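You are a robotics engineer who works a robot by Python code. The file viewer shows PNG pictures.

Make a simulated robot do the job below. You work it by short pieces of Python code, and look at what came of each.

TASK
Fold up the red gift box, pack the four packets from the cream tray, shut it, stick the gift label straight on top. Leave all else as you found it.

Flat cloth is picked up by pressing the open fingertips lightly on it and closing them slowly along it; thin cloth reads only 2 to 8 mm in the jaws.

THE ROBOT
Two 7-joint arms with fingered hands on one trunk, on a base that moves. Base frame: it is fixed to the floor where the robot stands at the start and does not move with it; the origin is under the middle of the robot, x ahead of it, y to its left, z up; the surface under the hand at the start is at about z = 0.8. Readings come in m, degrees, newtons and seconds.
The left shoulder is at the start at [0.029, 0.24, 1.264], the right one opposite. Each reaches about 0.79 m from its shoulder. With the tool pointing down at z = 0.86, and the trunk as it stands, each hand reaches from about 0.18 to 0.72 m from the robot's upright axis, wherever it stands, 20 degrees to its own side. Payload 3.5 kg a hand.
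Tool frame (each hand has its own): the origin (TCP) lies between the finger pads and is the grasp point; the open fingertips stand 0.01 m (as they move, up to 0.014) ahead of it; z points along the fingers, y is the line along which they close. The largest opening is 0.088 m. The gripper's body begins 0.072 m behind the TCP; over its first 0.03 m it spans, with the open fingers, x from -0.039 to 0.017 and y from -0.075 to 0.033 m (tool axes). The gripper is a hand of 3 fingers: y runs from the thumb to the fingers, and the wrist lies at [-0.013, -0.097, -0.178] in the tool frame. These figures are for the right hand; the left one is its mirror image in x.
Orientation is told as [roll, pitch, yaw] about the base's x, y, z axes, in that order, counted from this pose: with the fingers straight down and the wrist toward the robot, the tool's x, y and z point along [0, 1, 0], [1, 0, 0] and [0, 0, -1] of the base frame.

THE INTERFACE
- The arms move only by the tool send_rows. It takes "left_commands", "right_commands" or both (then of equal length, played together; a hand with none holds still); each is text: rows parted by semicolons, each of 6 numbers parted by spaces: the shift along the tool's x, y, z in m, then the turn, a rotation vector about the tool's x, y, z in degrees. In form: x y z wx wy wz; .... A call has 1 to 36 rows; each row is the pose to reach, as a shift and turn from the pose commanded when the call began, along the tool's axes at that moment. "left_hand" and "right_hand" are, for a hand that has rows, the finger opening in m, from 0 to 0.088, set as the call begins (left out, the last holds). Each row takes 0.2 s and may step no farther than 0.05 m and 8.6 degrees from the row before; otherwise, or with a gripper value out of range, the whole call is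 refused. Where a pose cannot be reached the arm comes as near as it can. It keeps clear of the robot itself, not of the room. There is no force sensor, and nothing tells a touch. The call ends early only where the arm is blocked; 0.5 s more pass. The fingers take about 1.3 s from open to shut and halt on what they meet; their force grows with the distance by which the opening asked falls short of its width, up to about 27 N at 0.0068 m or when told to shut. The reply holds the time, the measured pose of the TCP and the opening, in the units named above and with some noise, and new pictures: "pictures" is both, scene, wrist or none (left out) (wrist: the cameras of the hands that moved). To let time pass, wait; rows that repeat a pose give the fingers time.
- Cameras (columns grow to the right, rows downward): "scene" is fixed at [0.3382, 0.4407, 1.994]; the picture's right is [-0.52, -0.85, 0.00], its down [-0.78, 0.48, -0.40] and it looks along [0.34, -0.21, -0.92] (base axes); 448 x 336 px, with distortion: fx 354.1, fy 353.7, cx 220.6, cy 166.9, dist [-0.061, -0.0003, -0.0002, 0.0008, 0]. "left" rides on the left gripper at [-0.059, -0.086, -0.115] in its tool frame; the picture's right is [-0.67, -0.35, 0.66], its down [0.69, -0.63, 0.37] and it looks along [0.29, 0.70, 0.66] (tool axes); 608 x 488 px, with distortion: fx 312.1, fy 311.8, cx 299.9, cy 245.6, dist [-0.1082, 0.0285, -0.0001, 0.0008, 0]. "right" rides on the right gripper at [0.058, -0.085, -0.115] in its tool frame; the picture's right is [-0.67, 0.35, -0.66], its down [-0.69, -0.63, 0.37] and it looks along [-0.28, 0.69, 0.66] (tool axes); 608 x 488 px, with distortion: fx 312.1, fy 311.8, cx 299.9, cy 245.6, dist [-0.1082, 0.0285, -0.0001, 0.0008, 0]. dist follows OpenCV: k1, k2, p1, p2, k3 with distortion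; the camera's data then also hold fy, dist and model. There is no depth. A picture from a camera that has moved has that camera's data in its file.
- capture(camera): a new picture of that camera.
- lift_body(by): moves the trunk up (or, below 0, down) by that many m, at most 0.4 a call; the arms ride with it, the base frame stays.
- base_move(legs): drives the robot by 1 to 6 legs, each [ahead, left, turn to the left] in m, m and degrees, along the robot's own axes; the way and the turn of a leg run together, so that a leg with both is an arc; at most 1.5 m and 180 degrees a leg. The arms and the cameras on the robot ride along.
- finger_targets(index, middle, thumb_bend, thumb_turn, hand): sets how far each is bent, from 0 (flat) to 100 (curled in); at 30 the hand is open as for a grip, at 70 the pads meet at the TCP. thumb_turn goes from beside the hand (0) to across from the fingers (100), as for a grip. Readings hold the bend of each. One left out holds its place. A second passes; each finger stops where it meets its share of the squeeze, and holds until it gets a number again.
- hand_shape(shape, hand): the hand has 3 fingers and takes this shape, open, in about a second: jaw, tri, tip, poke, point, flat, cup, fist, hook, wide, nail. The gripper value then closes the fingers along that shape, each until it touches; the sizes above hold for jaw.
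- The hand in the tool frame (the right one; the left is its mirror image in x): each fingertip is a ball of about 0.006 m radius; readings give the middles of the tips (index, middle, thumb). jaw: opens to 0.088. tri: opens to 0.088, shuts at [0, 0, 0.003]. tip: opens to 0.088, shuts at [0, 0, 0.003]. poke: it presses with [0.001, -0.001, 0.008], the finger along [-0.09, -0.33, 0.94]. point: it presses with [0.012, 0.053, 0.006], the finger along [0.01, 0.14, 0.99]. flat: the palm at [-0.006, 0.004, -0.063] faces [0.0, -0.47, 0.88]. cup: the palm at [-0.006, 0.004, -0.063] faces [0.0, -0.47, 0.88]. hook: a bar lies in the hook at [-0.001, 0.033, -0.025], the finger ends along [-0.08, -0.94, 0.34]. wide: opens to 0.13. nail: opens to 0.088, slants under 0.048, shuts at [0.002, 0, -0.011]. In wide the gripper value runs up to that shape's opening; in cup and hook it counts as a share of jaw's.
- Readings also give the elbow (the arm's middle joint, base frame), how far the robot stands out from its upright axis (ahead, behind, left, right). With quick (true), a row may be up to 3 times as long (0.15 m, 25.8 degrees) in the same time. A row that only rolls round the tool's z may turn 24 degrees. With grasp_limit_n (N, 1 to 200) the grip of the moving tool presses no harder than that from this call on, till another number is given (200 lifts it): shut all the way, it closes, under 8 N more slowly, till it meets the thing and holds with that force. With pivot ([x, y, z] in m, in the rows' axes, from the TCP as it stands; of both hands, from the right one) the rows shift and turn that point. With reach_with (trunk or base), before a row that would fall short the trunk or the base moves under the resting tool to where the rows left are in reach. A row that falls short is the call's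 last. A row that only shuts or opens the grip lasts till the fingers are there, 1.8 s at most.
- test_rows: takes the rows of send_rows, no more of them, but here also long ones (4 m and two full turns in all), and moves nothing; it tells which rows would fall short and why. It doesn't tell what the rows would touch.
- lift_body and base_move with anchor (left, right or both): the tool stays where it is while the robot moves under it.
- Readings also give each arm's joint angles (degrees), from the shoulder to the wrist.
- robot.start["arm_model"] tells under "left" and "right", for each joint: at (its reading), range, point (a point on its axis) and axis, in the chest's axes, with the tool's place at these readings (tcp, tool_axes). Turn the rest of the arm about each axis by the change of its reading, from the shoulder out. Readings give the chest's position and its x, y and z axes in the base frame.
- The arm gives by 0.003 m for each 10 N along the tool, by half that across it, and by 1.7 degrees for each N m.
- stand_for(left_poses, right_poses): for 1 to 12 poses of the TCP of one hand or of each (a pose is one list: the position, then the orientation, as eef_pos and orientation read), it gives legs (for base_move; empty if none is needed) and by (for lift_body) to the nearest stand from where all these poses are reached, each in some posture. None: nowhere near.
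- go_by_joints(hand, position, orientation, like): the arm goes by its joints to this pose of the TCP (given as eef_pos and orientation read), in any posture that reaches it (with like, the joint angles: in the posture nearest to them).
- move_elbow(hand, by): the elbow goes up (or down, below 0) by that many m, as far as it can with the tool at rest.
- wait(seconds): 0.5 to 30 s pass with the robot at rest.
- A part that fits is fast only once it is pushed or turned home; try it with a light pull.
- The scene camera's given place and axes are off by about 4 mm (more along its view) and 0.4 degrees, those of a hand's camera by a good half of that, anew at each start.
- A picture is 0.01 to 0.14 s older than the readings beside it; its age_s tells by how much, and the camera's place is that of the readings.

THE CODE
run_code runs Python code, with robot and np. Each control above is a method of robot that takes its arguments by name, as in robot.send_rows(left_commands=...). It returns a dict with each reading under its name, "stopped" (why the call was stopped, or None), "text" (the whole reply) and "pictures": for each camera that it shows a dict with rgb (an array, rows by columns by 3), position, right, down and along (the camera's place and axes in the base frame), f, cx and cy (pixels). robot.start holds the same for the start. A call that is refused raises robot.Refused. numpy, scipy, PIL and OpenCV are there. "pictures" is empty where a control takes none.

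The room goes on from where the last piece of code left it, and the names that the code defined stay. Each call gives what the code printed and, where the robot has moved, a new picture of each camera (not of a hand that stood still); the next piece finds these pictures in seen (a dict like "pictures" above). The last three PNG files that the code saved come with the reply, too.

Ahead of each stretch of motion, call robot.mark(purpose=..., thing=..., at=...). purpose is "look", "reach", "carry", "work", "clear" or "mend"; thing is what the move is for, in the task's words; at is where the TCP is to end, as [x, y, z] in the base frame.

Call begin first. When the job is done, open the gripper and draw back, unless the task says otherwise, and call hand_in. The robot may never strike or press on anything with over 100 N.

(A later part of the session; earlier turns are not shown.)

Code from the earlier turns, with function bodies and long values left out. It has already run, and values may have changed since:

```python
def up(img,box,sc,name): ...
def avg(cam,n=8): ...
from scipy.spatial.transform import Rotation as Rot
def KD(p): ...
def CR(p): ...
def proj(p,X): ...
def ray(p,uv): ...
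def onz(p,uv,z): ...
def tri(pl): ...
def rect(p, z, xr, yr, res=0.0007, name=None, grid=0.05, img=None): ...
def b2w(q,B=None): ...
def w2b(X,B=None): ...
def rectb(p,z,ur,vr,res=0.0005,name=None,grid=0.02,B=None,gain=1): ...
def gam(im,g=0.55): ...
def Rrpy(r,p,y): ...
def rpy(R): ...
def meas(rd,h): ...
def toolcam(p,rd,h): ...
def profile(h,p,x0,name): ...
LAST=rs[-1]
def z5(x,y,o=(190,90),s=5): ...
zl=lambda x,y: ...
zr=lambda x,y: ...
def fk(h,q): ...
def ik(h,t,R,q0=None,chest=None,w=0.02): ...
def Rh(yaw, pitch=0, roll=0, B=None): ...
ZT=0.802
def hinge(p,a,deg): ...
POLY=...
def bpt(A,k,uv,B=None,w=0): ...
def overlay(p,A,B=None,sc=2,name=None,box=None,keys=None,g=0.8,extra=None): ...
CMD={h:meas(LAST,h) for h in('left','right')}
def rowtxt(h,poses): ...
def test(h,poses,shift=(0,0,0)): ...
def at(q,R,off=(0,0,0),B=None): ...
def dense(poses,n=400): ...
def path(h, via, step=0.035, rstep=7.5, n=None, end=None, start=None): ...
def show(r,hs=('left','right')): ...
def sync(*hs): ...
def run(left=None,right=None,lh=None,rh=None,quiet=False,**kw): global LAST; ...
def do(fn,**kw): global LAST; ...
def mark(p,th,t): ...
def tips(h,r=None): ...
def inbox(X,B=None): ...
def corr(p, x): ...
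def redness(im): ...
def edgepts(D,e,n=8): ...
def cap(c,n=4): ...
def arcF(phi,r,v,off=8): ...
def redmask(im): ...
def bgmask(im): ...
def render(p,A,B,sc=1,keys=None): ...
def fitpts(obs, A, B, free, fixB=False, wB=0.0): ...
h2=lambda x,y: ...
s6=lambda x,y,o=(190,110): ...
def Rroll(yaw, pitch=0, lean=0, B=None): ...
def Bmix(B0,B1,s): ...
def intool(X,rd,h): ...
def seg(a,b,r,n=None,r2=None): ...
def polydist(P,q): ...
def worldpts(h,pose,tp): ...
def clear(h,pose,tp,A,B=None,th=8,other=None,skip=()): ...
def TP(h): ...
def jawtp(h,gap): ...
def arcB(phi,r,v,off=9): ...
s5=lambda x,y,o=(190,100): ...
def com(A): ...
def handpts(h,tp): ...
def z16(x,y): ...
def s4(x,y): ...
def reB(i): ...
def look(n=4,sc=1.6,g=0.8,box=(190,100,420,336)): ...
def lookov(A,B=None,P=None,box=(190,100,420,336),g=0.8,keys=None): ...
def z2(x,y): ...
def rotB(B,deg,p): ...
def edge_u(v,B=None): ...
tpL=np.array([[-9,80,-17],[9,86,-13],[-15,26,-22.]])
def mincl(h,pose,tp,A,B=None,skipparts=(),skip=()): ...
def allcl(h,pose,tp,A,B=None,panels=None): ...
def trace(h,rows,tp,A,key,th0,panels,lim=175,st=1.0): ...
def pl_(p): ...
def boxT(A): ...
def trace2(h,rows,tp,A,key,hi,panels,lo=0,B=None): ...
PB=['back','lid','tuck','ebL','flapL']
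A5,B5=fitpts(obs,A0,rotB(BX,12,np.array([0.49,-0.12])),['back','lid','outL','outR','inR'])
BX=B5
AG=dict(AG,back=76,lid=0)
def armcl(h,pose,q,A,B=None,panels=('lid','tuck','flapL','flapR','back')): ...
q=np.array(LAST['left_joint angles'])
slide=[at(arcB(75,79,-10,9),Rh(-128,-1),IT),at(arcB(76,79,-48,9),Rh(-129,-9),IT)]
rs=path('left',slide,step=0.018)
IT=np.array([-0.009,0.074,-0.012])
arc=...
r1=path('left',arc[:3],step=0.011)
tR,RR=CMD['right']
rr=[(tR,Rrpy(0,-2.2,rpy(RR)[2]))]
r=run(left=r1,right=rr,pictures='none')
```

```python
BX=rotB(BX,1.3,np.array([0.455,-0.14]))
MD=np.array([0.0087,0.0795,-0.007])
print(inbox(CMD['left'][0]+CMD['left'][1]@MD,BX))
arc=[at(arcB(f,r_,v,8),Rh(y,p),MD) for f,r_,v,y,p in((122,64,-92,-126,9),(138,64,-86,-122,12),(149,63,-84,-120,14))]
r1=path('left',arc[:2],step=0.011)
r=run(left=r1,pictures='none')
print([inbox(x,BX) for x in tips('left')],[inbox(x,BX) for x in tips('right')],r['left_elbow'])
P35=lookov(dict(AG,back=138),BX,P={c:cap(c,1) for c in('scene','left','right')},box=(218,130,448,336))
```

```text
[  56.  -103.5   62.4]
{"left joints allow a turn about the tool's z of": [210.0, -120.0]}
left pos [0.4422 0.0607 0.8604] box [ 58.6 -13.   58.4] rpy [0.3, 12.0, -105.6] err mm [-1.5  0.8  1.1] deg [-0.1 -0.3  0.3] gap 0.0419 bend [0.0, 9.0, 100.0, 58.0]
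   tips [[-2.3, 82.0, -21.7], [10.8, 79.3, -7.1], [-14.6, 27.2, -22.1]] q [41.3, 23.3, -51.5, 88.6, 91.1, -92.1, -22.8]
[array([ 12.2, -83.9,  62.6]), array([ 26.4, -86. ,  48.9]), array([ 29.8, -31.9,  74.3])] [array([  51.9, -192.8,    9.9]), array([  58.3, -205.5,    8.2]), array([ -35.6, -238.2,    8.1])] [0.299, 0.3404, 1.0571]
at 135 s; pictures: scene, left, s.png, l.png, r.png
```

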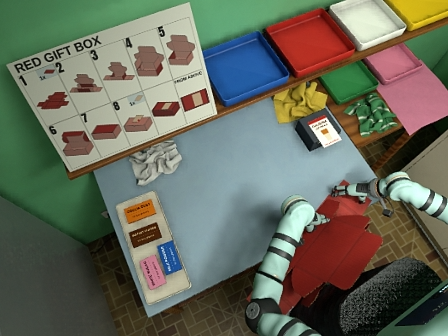

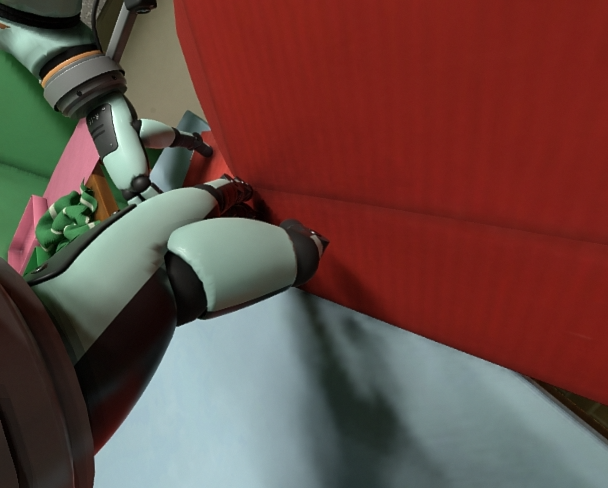

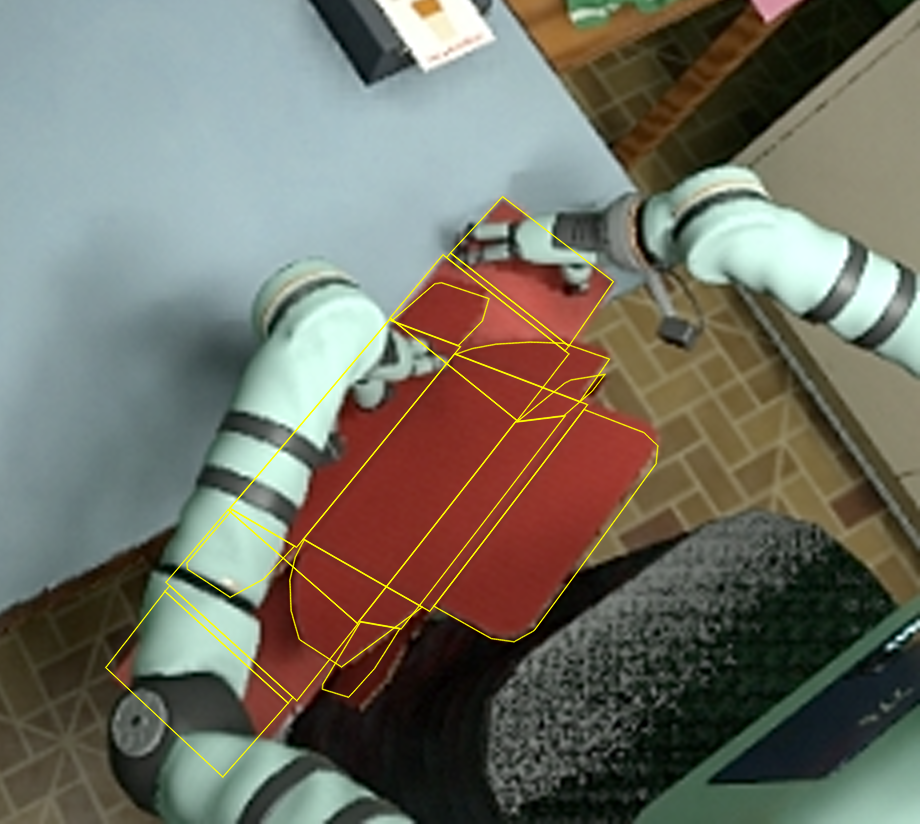

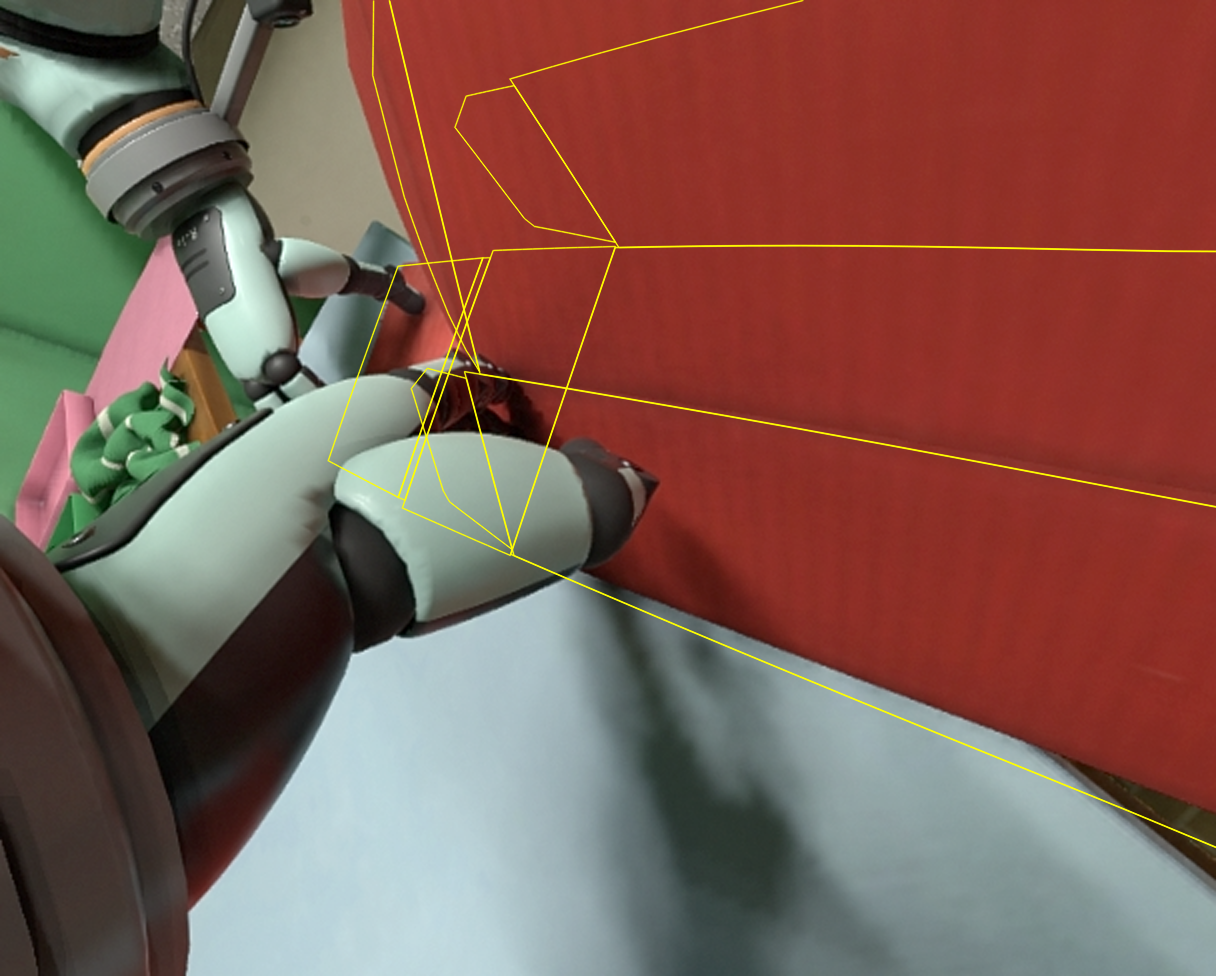

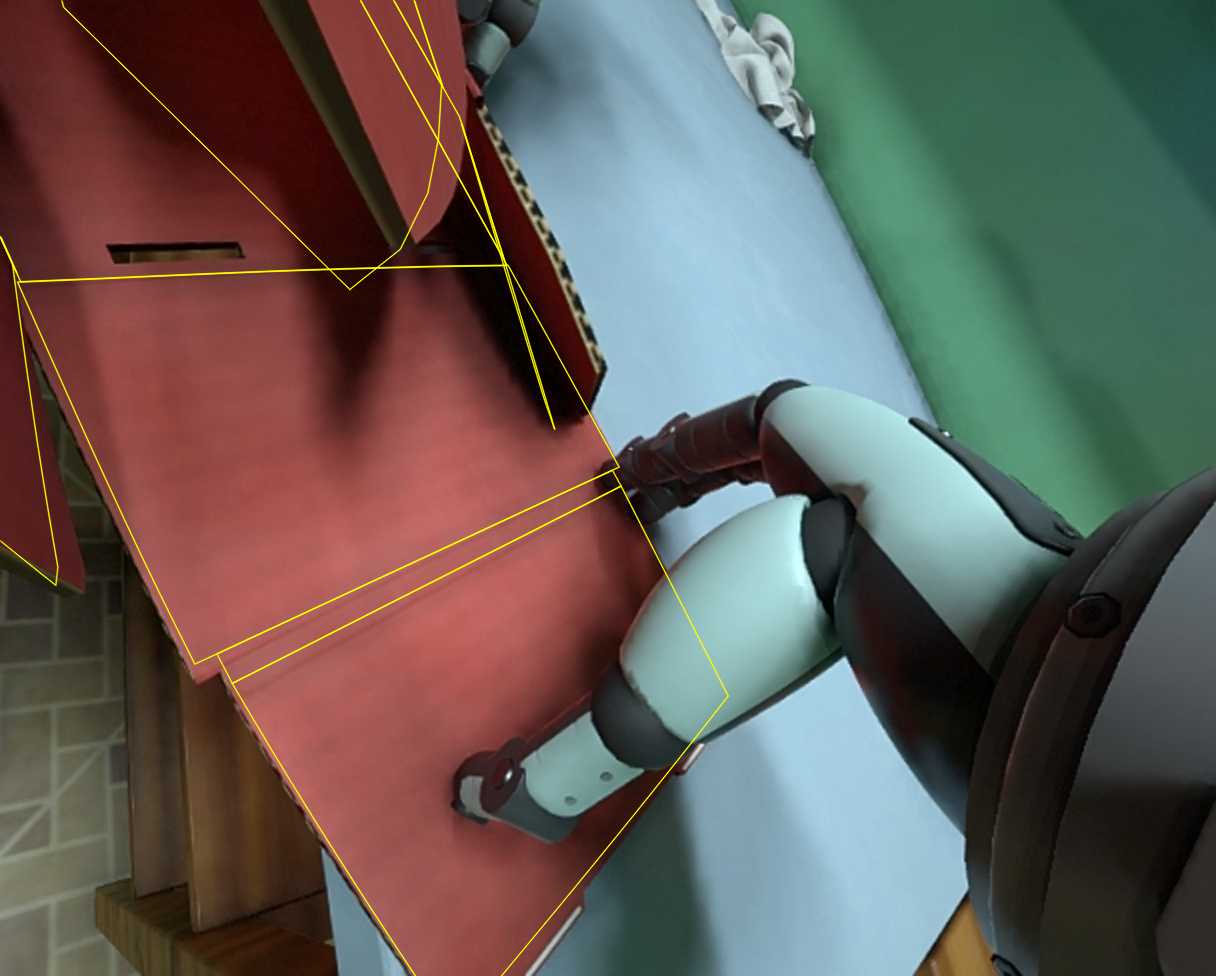

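```python
arc=[at(arcB(f,r_,v,8),Rh(y,p),MD) for f,r_,v,y,p in((153,63,-84,-119,14),)]
r1=path('left',arc,step=0.007)
r=run(left=r1,pictures='none')
print([inbox(x,BX) for x in tips('left')],[inbox(x,BX) for x in tips('right')],r['left_elbow'])
P36=lookov(dict(AG,back=149),BX,P={c:cap(c,1) for c in('scene','left','right')},box=(218,130,448,336))
```

```text
{"left joints allow a turn about the tool's z of": [220.0, -120.0]}
left pos [0.4307 0.0605 0.8516] box [ 47.5 -10.   49.6] rpy [0.5, 13.4, -102.6] err mm [1.6 1.3 2.6] deg [-0.7 -0.3  0.3] gap 0.0446 bend [0.0, 6.0, 100.0, 57.0]
   tips [[-2.5, 83.6, -25.0], [6.4, 82.1, -11.4], [-15.1, 25.6, -22.1]] q [39.5, 23.7, -52.9, 91.5, 86.9, -91.1, -17.9]
[array([  3.5, -85.2,  54.5]), array([ 13.6, -85.5,  41.7]), array([ 19.8, -29.1,  65. ])] [array([  52.5, -194.9,    7.7]), array([  58.4, -209. ,    6.1]), array([ -35.6, -242.2,    8.7])] [0.2896, 0.3448, 1.0514]
at 138 s; pictures: scene, left, s.png, l.png, r.png
```

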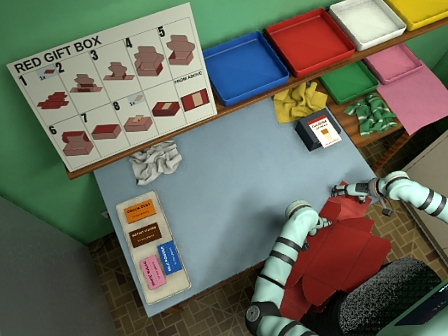

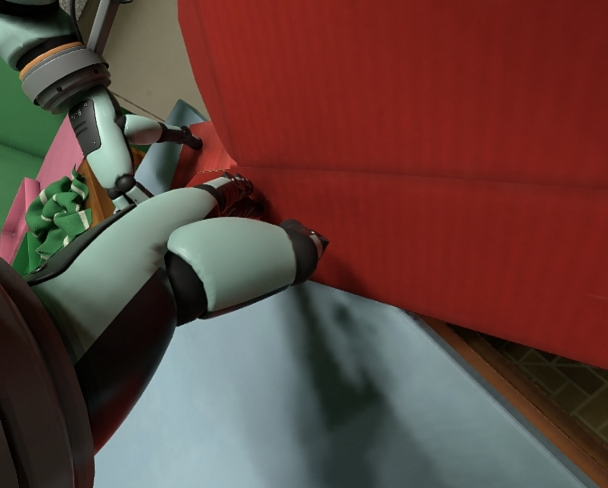

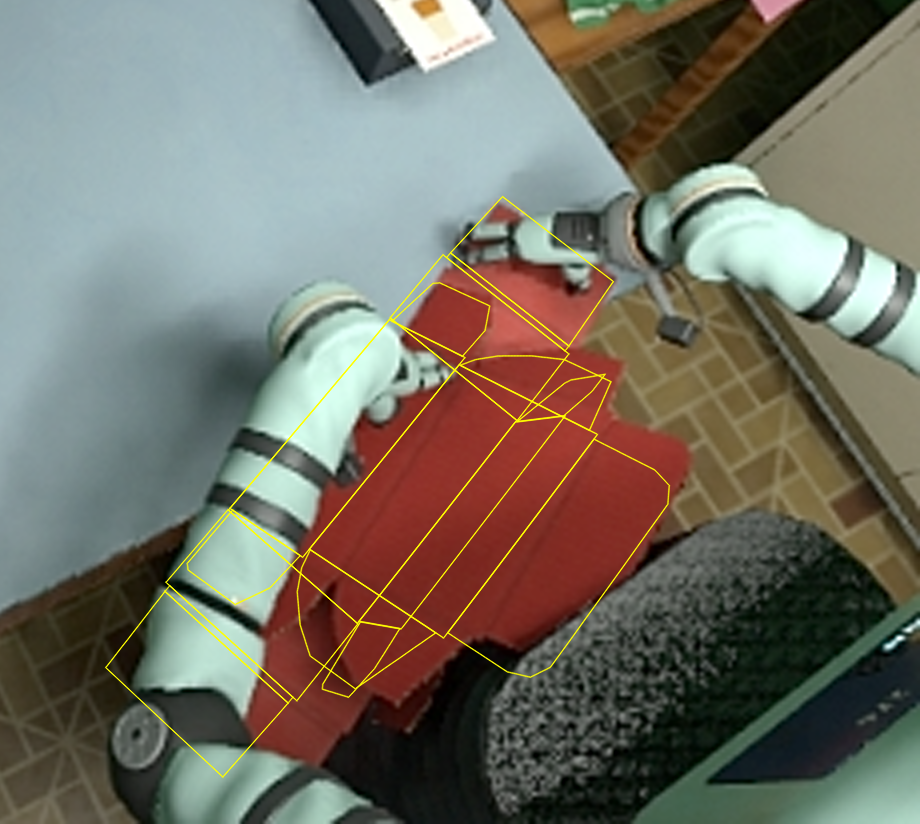

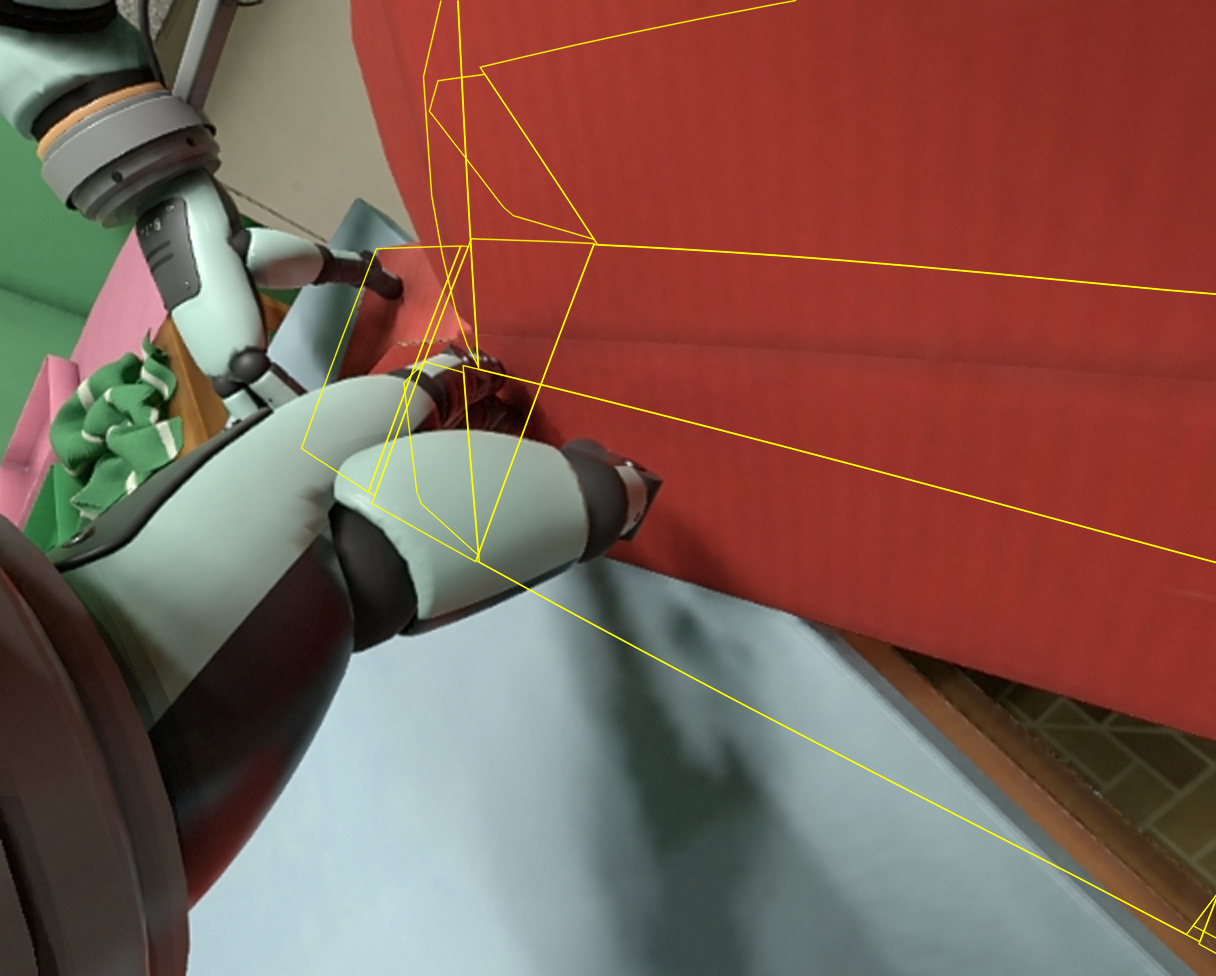

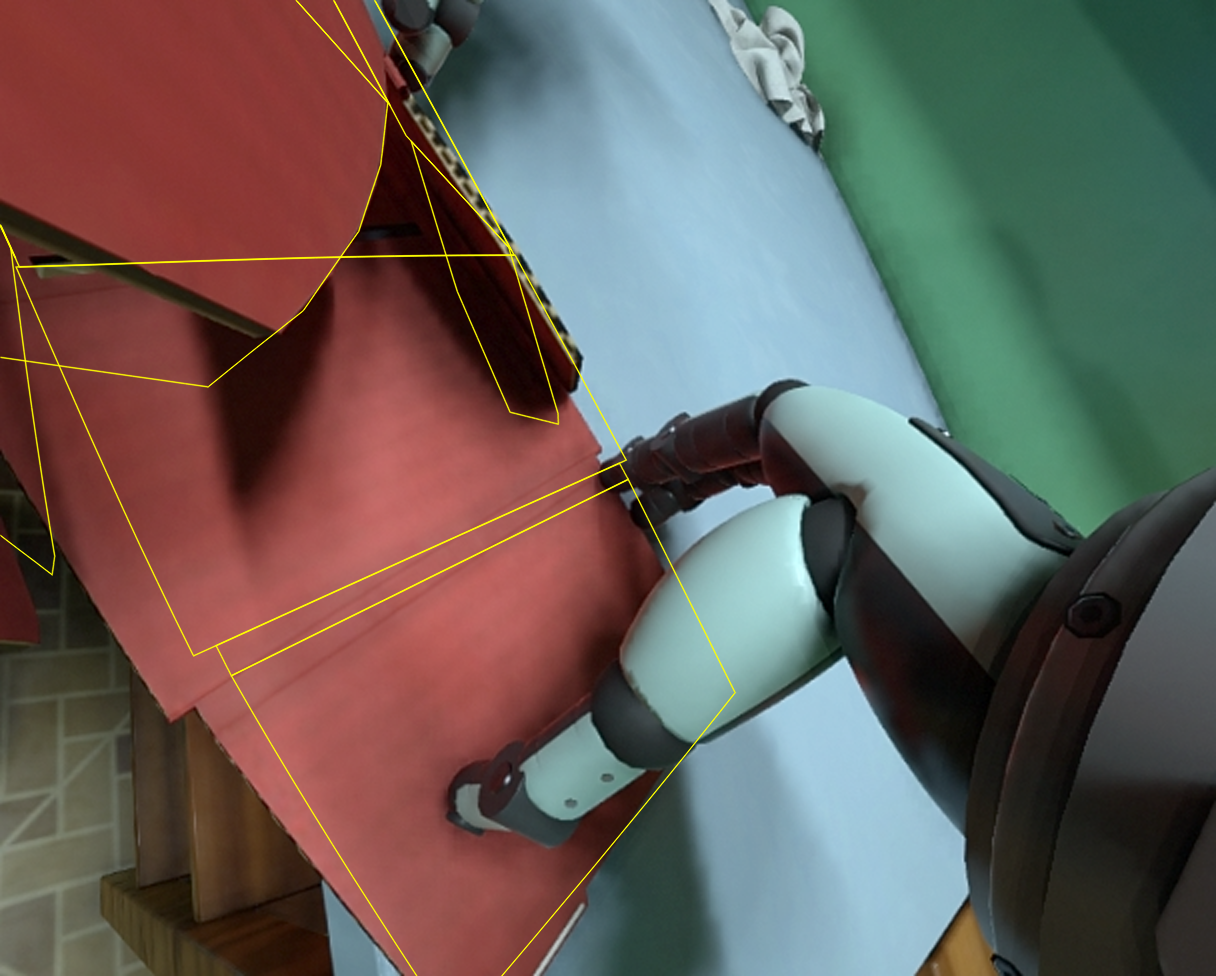

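```python
P37=look(n=1,sc=2,g=0.6,box=(218,130,448,336))
up(gam(P37['right']['rgb'],0.5),(240,170,400,300),7,'s.png')
show(LAST)
```

```text
left pos [0.4307 0.0605 0.8516] box [ 47.5 -10.   49.6] rpy [0.5, 13.4, -102.6] err mm [1.6 1.3 2.6] deg [-0.7 -0.3  0.3] gap 0.0446 bend [0.0, 6.0, 100.0, 57.0]
   tips [[-2.5, 83.6, -25.0], [6.4, 82.1, -11.4], [-15.1, 25.6, -22.1]] q [39.5, 23.7, -52.9, 91.5, 86.9, -91.1, -17.9]
right pos [ 0.4522 -0.1524  0.8101] box [   9.5 -220.6    8.1] rpy [-0.3, -1.2, 40.6] err mm [2.9 0.1 9. ] deg [-0.9  0.6  0.2] gap 0.0758 bend [30.0, 30.0, 38.0, 98.0]
   tips [[5.5, 49.8, 1.4], [-9.7, 49.2, 3.1], [-0.8, -50.0, -1.6]] q [5.1, 30.9, -24.1, 103.4, 55.1, -64.1, 3.2]
at 140 s; pictures: l.png, r.png, s.png
```

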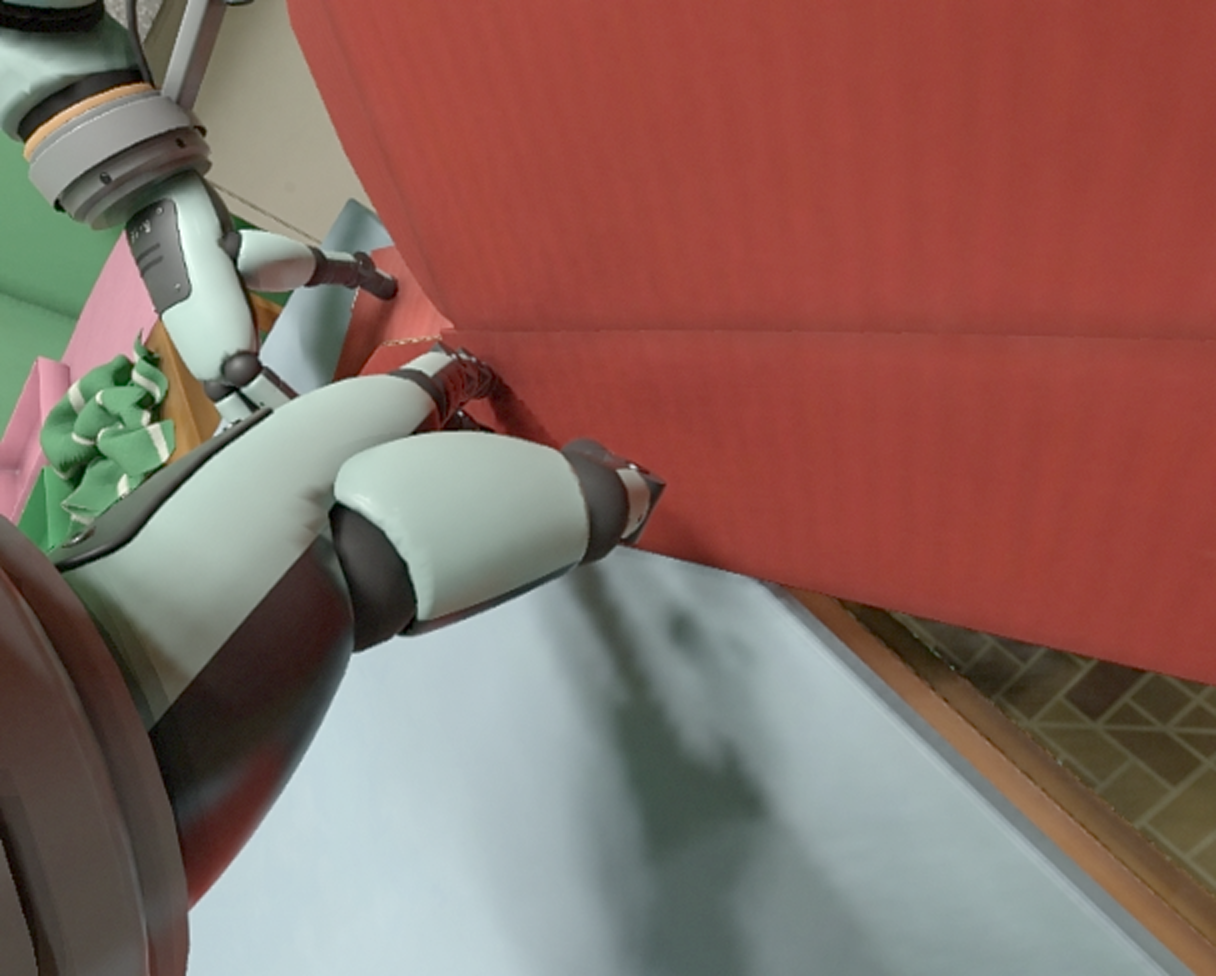

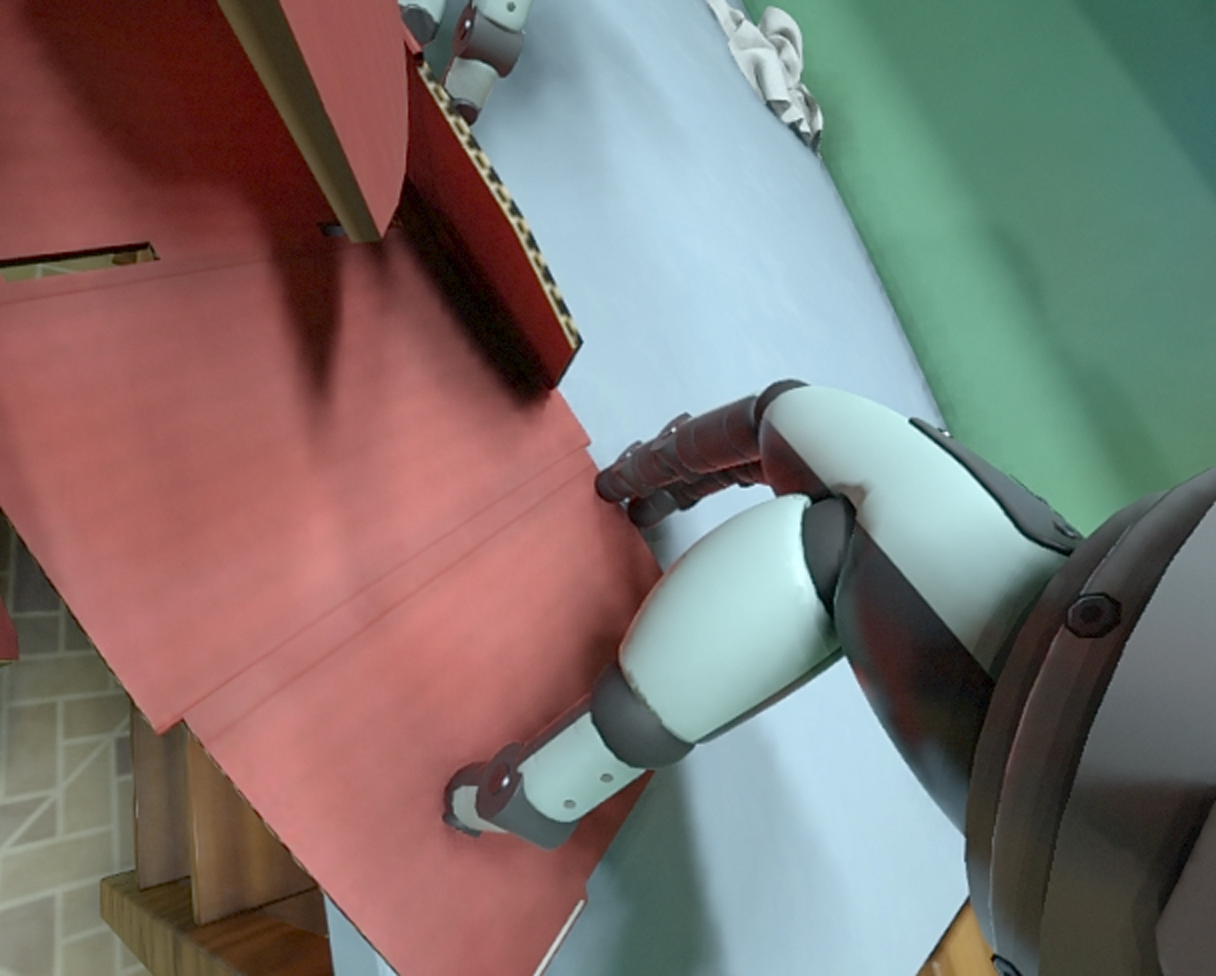

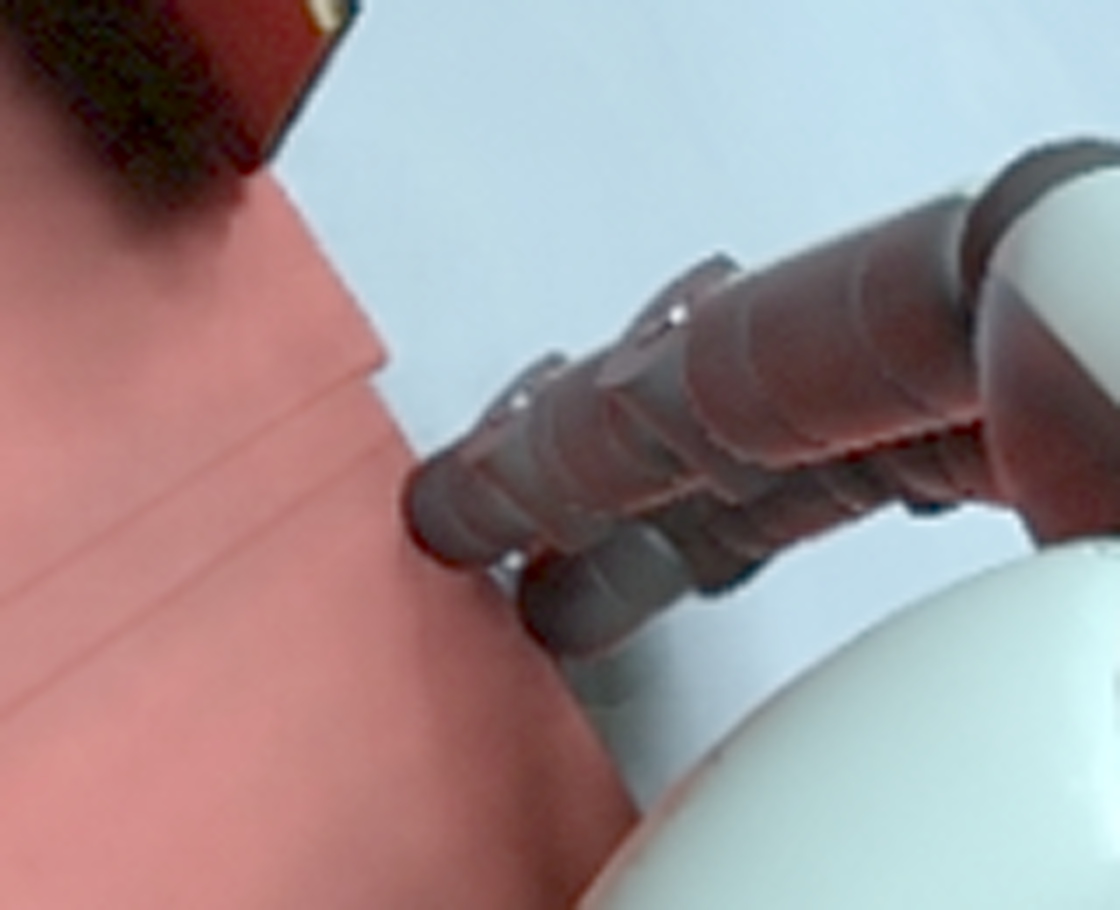

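```python
pr=P37['right'];pl=P37['left']
obs=[(pr,z2(163,733),'outR',(-68,-192)),(pr,z2(586,902),'inR',(-22,-278)),(pr,z2(591,443),'outR',(68,-192)),(pr,z2(157,251),'base',(-21.5,-107)),(pr,z2(322,229),'base',(21.5,-107)),
(pl,z2(452,329),'lid',(146,-102)),(pl,z2(1200,339),'lid',((146,-102),(146,102))),(pl,z2(1200,682),'back',((67.5,-110),(67.5,110)))]
A6,B6=fitpts(obs,dict(AG,back=135),rotB(BX,7,np.array([0.41,-0.18])),['back'])
BX=B6
print(inbox(CMD['left'][0]+CMD['left'][1]@MD,BX),[inbox(x,BX) for x in tips('right')])
arc=[at(arcB(f,r_,v,8),Rh(y,p),MD) for f,r_,v,y,p in((122,62,-84,-128,11),(100,63,-80,-131,4),(80,66,-66,-133,-3))]
r1=path('left',arc,step=0.014)
mark('clear','back wall of the red gift box',r1[-1][0])
r=run(left=r1,pictures='none')
print([inbox(x,BX) for x in tips('left')],[inbox(x,BX) for x in tips('right')],r['left_elbow'])
P38=lookov(dict(AG,back=86),BX,P={c:cap(c,1) for c in('scene','left','right')},box=(218,130,448,336))
```

```text
c [0.3484 0.0457] yaw 23.73 {'back': 134.1} res [1.3 1.9 0.3 1.1 0.8 0.4 0.9 1.8]
[ 39.1 -88.5  34.5] [array([  61.3, -203.4,    7.7]), array([  65.2, -218.1,    6.1]), array([ -32.4, -238.4,    8.7])]
{"left joints allow a turn about the tool's z of": [190.0, -130.0]}
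left pos [0.4747 0.1004 0.8561] box [137.6  -0.8  54.1] rpy [-0.1, -3.2, -109.2] err mm [2.3 2.7 2.8] deg [-0.2  0.2  0.1] gap 0.0497 bend [0.0, 9.0, 100.0, 60.0]
   tips [[4.5, 86.3, -34.5], [8.9, 78.8, -6.3], [-15.1, 25.6, -22.1]] q [38.6, 26.3, -41.9, 76.9, 108.8, -90.9, -48.0]
[array([ 83.5, -65.6,  93.4]), array([ 90.8, -64.2,  64.8]), array([110. ,  -8.3,  77.6])] [array([  57.3, -205.4,    5.4]), array([  66.2, -217.7,    4.9]), array([ -33.3, -236.8,    6.6])] [0.2886, 0.3655, 1.0579]
at 142 s; pictures: scene, left, s.png, l.png, r.png
```

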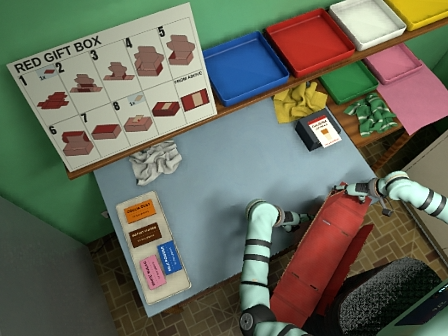

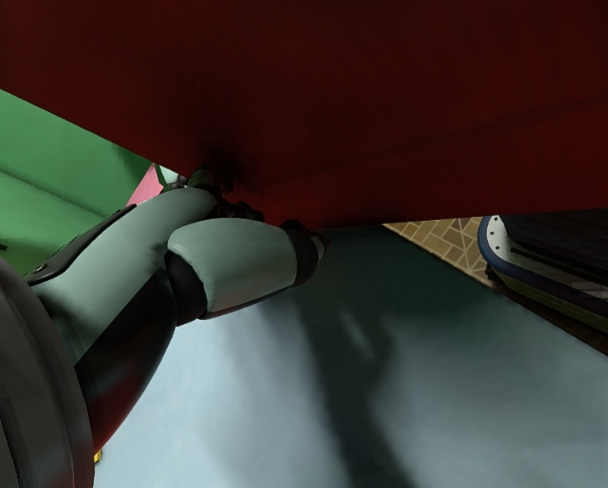

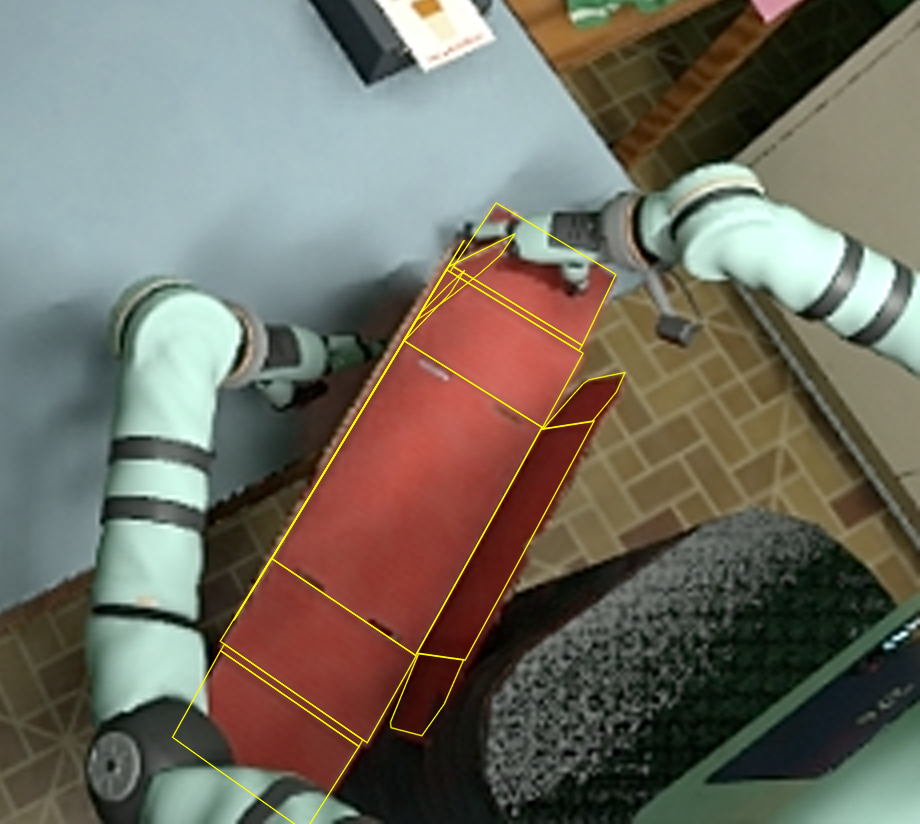

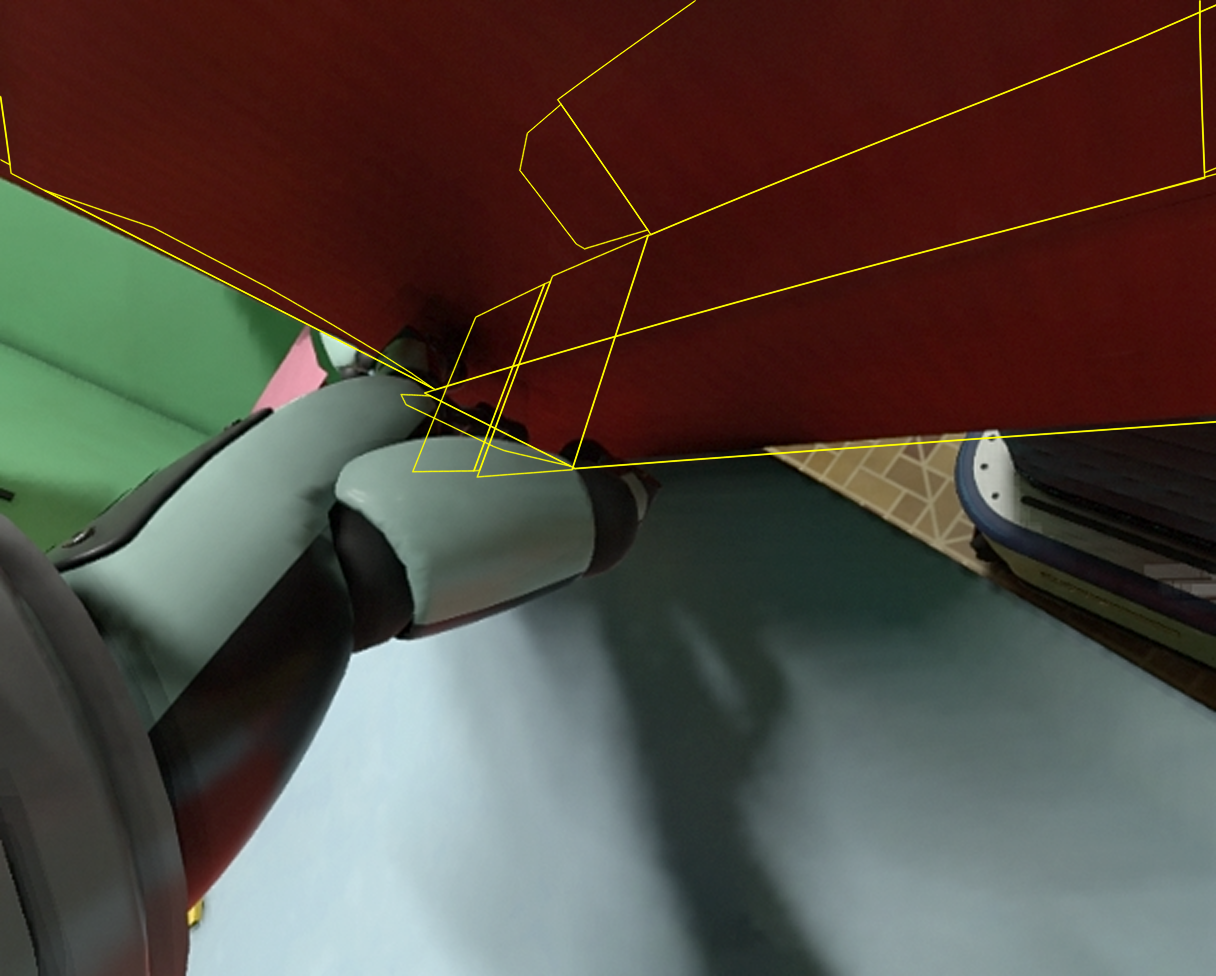

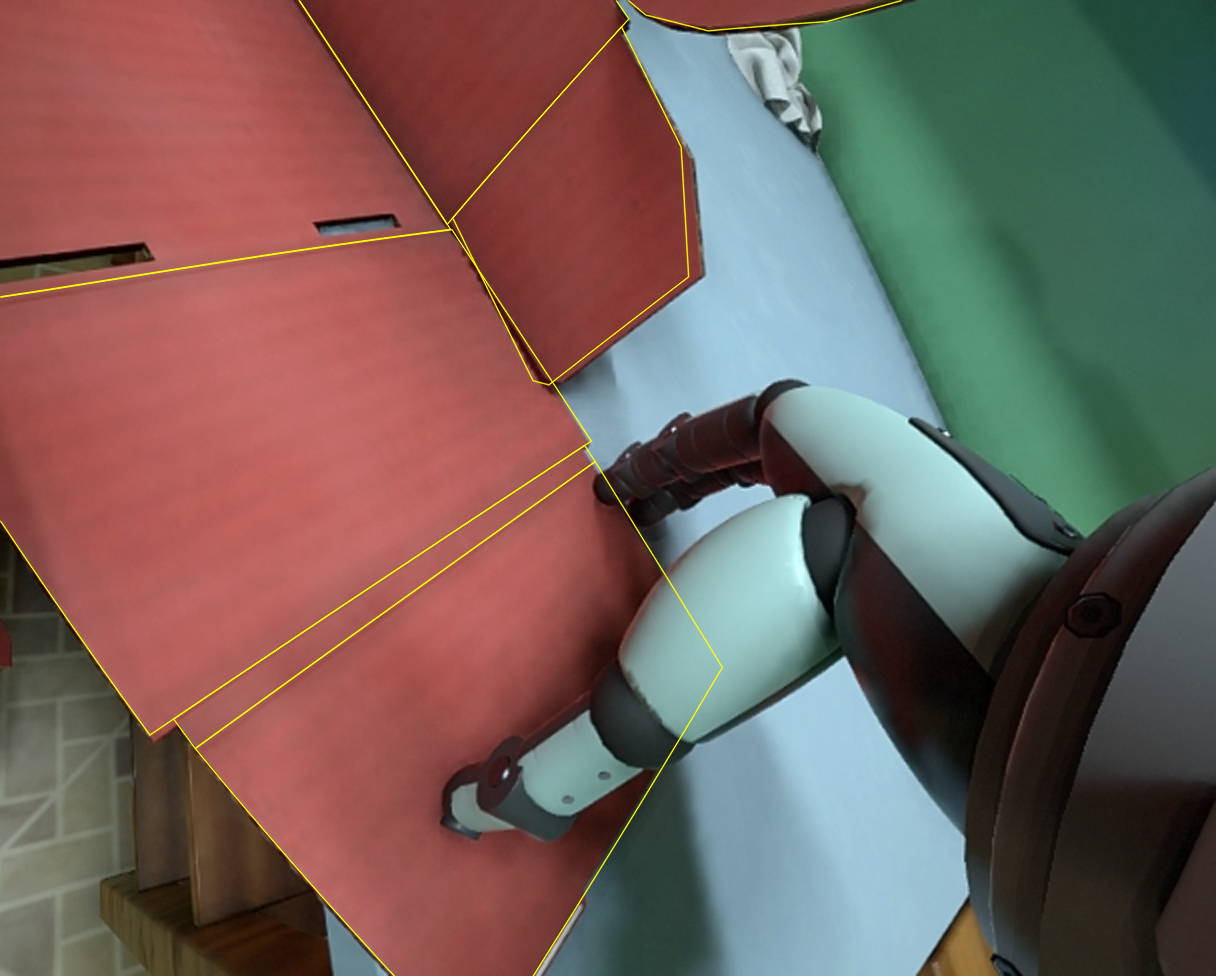

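```python
tpL=np.array([[-9,76,-14],[9,79.5,-7],[-15,26,-22.]])
out=[at((112,-25,58),Rh(-132,-7),MD),at((138,50,50),Rh(-126,-10),MD),at((140,140,42),Rh(-114,-8),MD),at((112,196,36),Rh(-102,-3),MD)]
r1=path('left',out[:1],step=0.018);r1+=path('left',out[1:],step=0.032,start=r1[-1],end=0.025)
print(len(r1),test('left',r1))
q=np.array(LAST['left_joint angles'])
for p in r1:
    q,rs,el,b=armcl('left',p,q,dict(AG,back=62))
    c=allcl('left',p,tpL,dict(AG,back=62),panels=PB)
    print(inbox(p[0],BX).round(0),b,{k:c[k][0] for k in c})
```

```text
12 ['every row is in reach']
[142.  11.  48.] (23, 'tuck', (329, 114, -19)) {'index': -2.2, 'middle': -8.8, 'thumb': -1.6, 'palm': -12.2, 'wrist': -9.8, 'cam': -14.2}
[150.  25.  45.] (40, 'tuck', (330, 120, -36)) {'index': -8.9, 'middle': -6.6, 'thumb': 7.4, 'palm': -7.6, 'wrist': -1.2, 'cam': -2.9}
[158.  39.  41.] (59, 'tuck', (330, 136, -46)) {'index': -7.6, 'middle': 2.1, 'thumb': 16.0, 'palm': 1.7, 'wrist': 9.2, 'cam': 8.4}
[166.  66.  36.] (83, 'flapL', (319, 203, -24)) {'index': 1.6, 'middle': 13.3, 'thumb': 26.3, 'palm': 12.6, 'wrist': 20.6, 'cam': 21.6}
[173.  93.  32.] (96, 'flapL', (317, 225, -37)) {'index': 10.4, 'middle': 22.4, 'thumb': 33.7, 'palm': 20.8, 'wrist': 29.8, 'cam': 43.0}
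[177. 122.  29.] (113, 'flapL', (316, 247, -47)) {'index': 17.5, 'middle': 29.5, 'thumb': 37.9, 'palm': 26.2, 'wrist': 36.0, 'cam': 54.2}
[177. 150.  27.] (130, 'flapL', (316, 264, -61)) {'index': 21.7, 'middle': 33.3, 'thumb': 42.0, 'palm': 27.6, 'wrist': 43.5, 'cam': 71.2}
[174. 179.  25.] (146, 'flapL', (315, 281, -70)) {'index': 22.8, 'middle': 33.8, 'thumb': 43.1, 'palm': 25.9, 'wrist': 55.4, 'cam': 91.2}
[167. 206.  24.] (162, 'flapL', (308, 311, -57)) {'index': 20.9, 'middle': 31.5, 'thumb': 43.2, 'palm': 33.5, 'wrist': 70.3, 'cam': 112.7}
[155. 232.  24.] (178, 'flapL', (301, 338, -37)) {'index': 15.6, 'middle': 31.2, 'thumb': 48.6, 'palm': 46.3, 'wrist': 87.2, 'cam': 133.8}
[139. 256.  24.] (194, 'flapL', (292, 360, -12)) {'index': 12.4, 'middle': 24.2, 'thumb': 60.0, 'palm': 59.9, 'wrist': 104.0, 'cam': 153.4}
[120. 275.  25.] (208, 'flapL', (283, 376, 16)) {'index': 22.9, 'middle': 23.6, 'thumb': 73.4, 'palm': 74.9, 'wrist': 119.4, 'cam': 170.4}
at 144 s; pictures: scene
```

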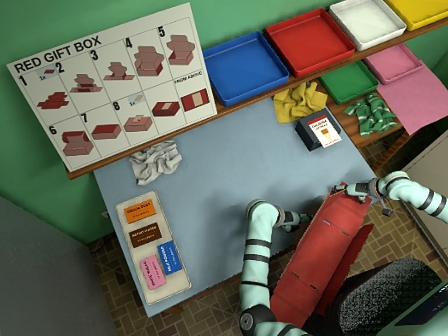

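```python
mark('clear','back wall of the red gift box',r1[-1][0])
r=run(left=r1,pictures='none')
P39=lookov(dict(AG,back=62),BX,P={c:cap(c,2) for c in('scene','left','right')},box=(218,130,448,336))
```

```text
{"left joints allow a turn about the tool's z of": [200.0, -130.0]}
left pos [0.3498 0.345  0.8266] box [121.7 273.4  24.6] rpy [0.0, -2.9, -78.4] err mm [ 2.3 -0.8 -0.2] deg [ 0.1  0.  -0.1] gap 0.0481 bend [0.0, 9.0, 100.0, 61.0]
   tips [[3.9, 85.4, -36.6], [8.9, 78.8, -6.3], [-15.1, 25.6, -22.1]] q [-5.5, 55.9, -16.9, 102.3, 109.7, -71.1, -55.4]
at 148 s; pictures: scene, left, s.png, l.png, r.png
```

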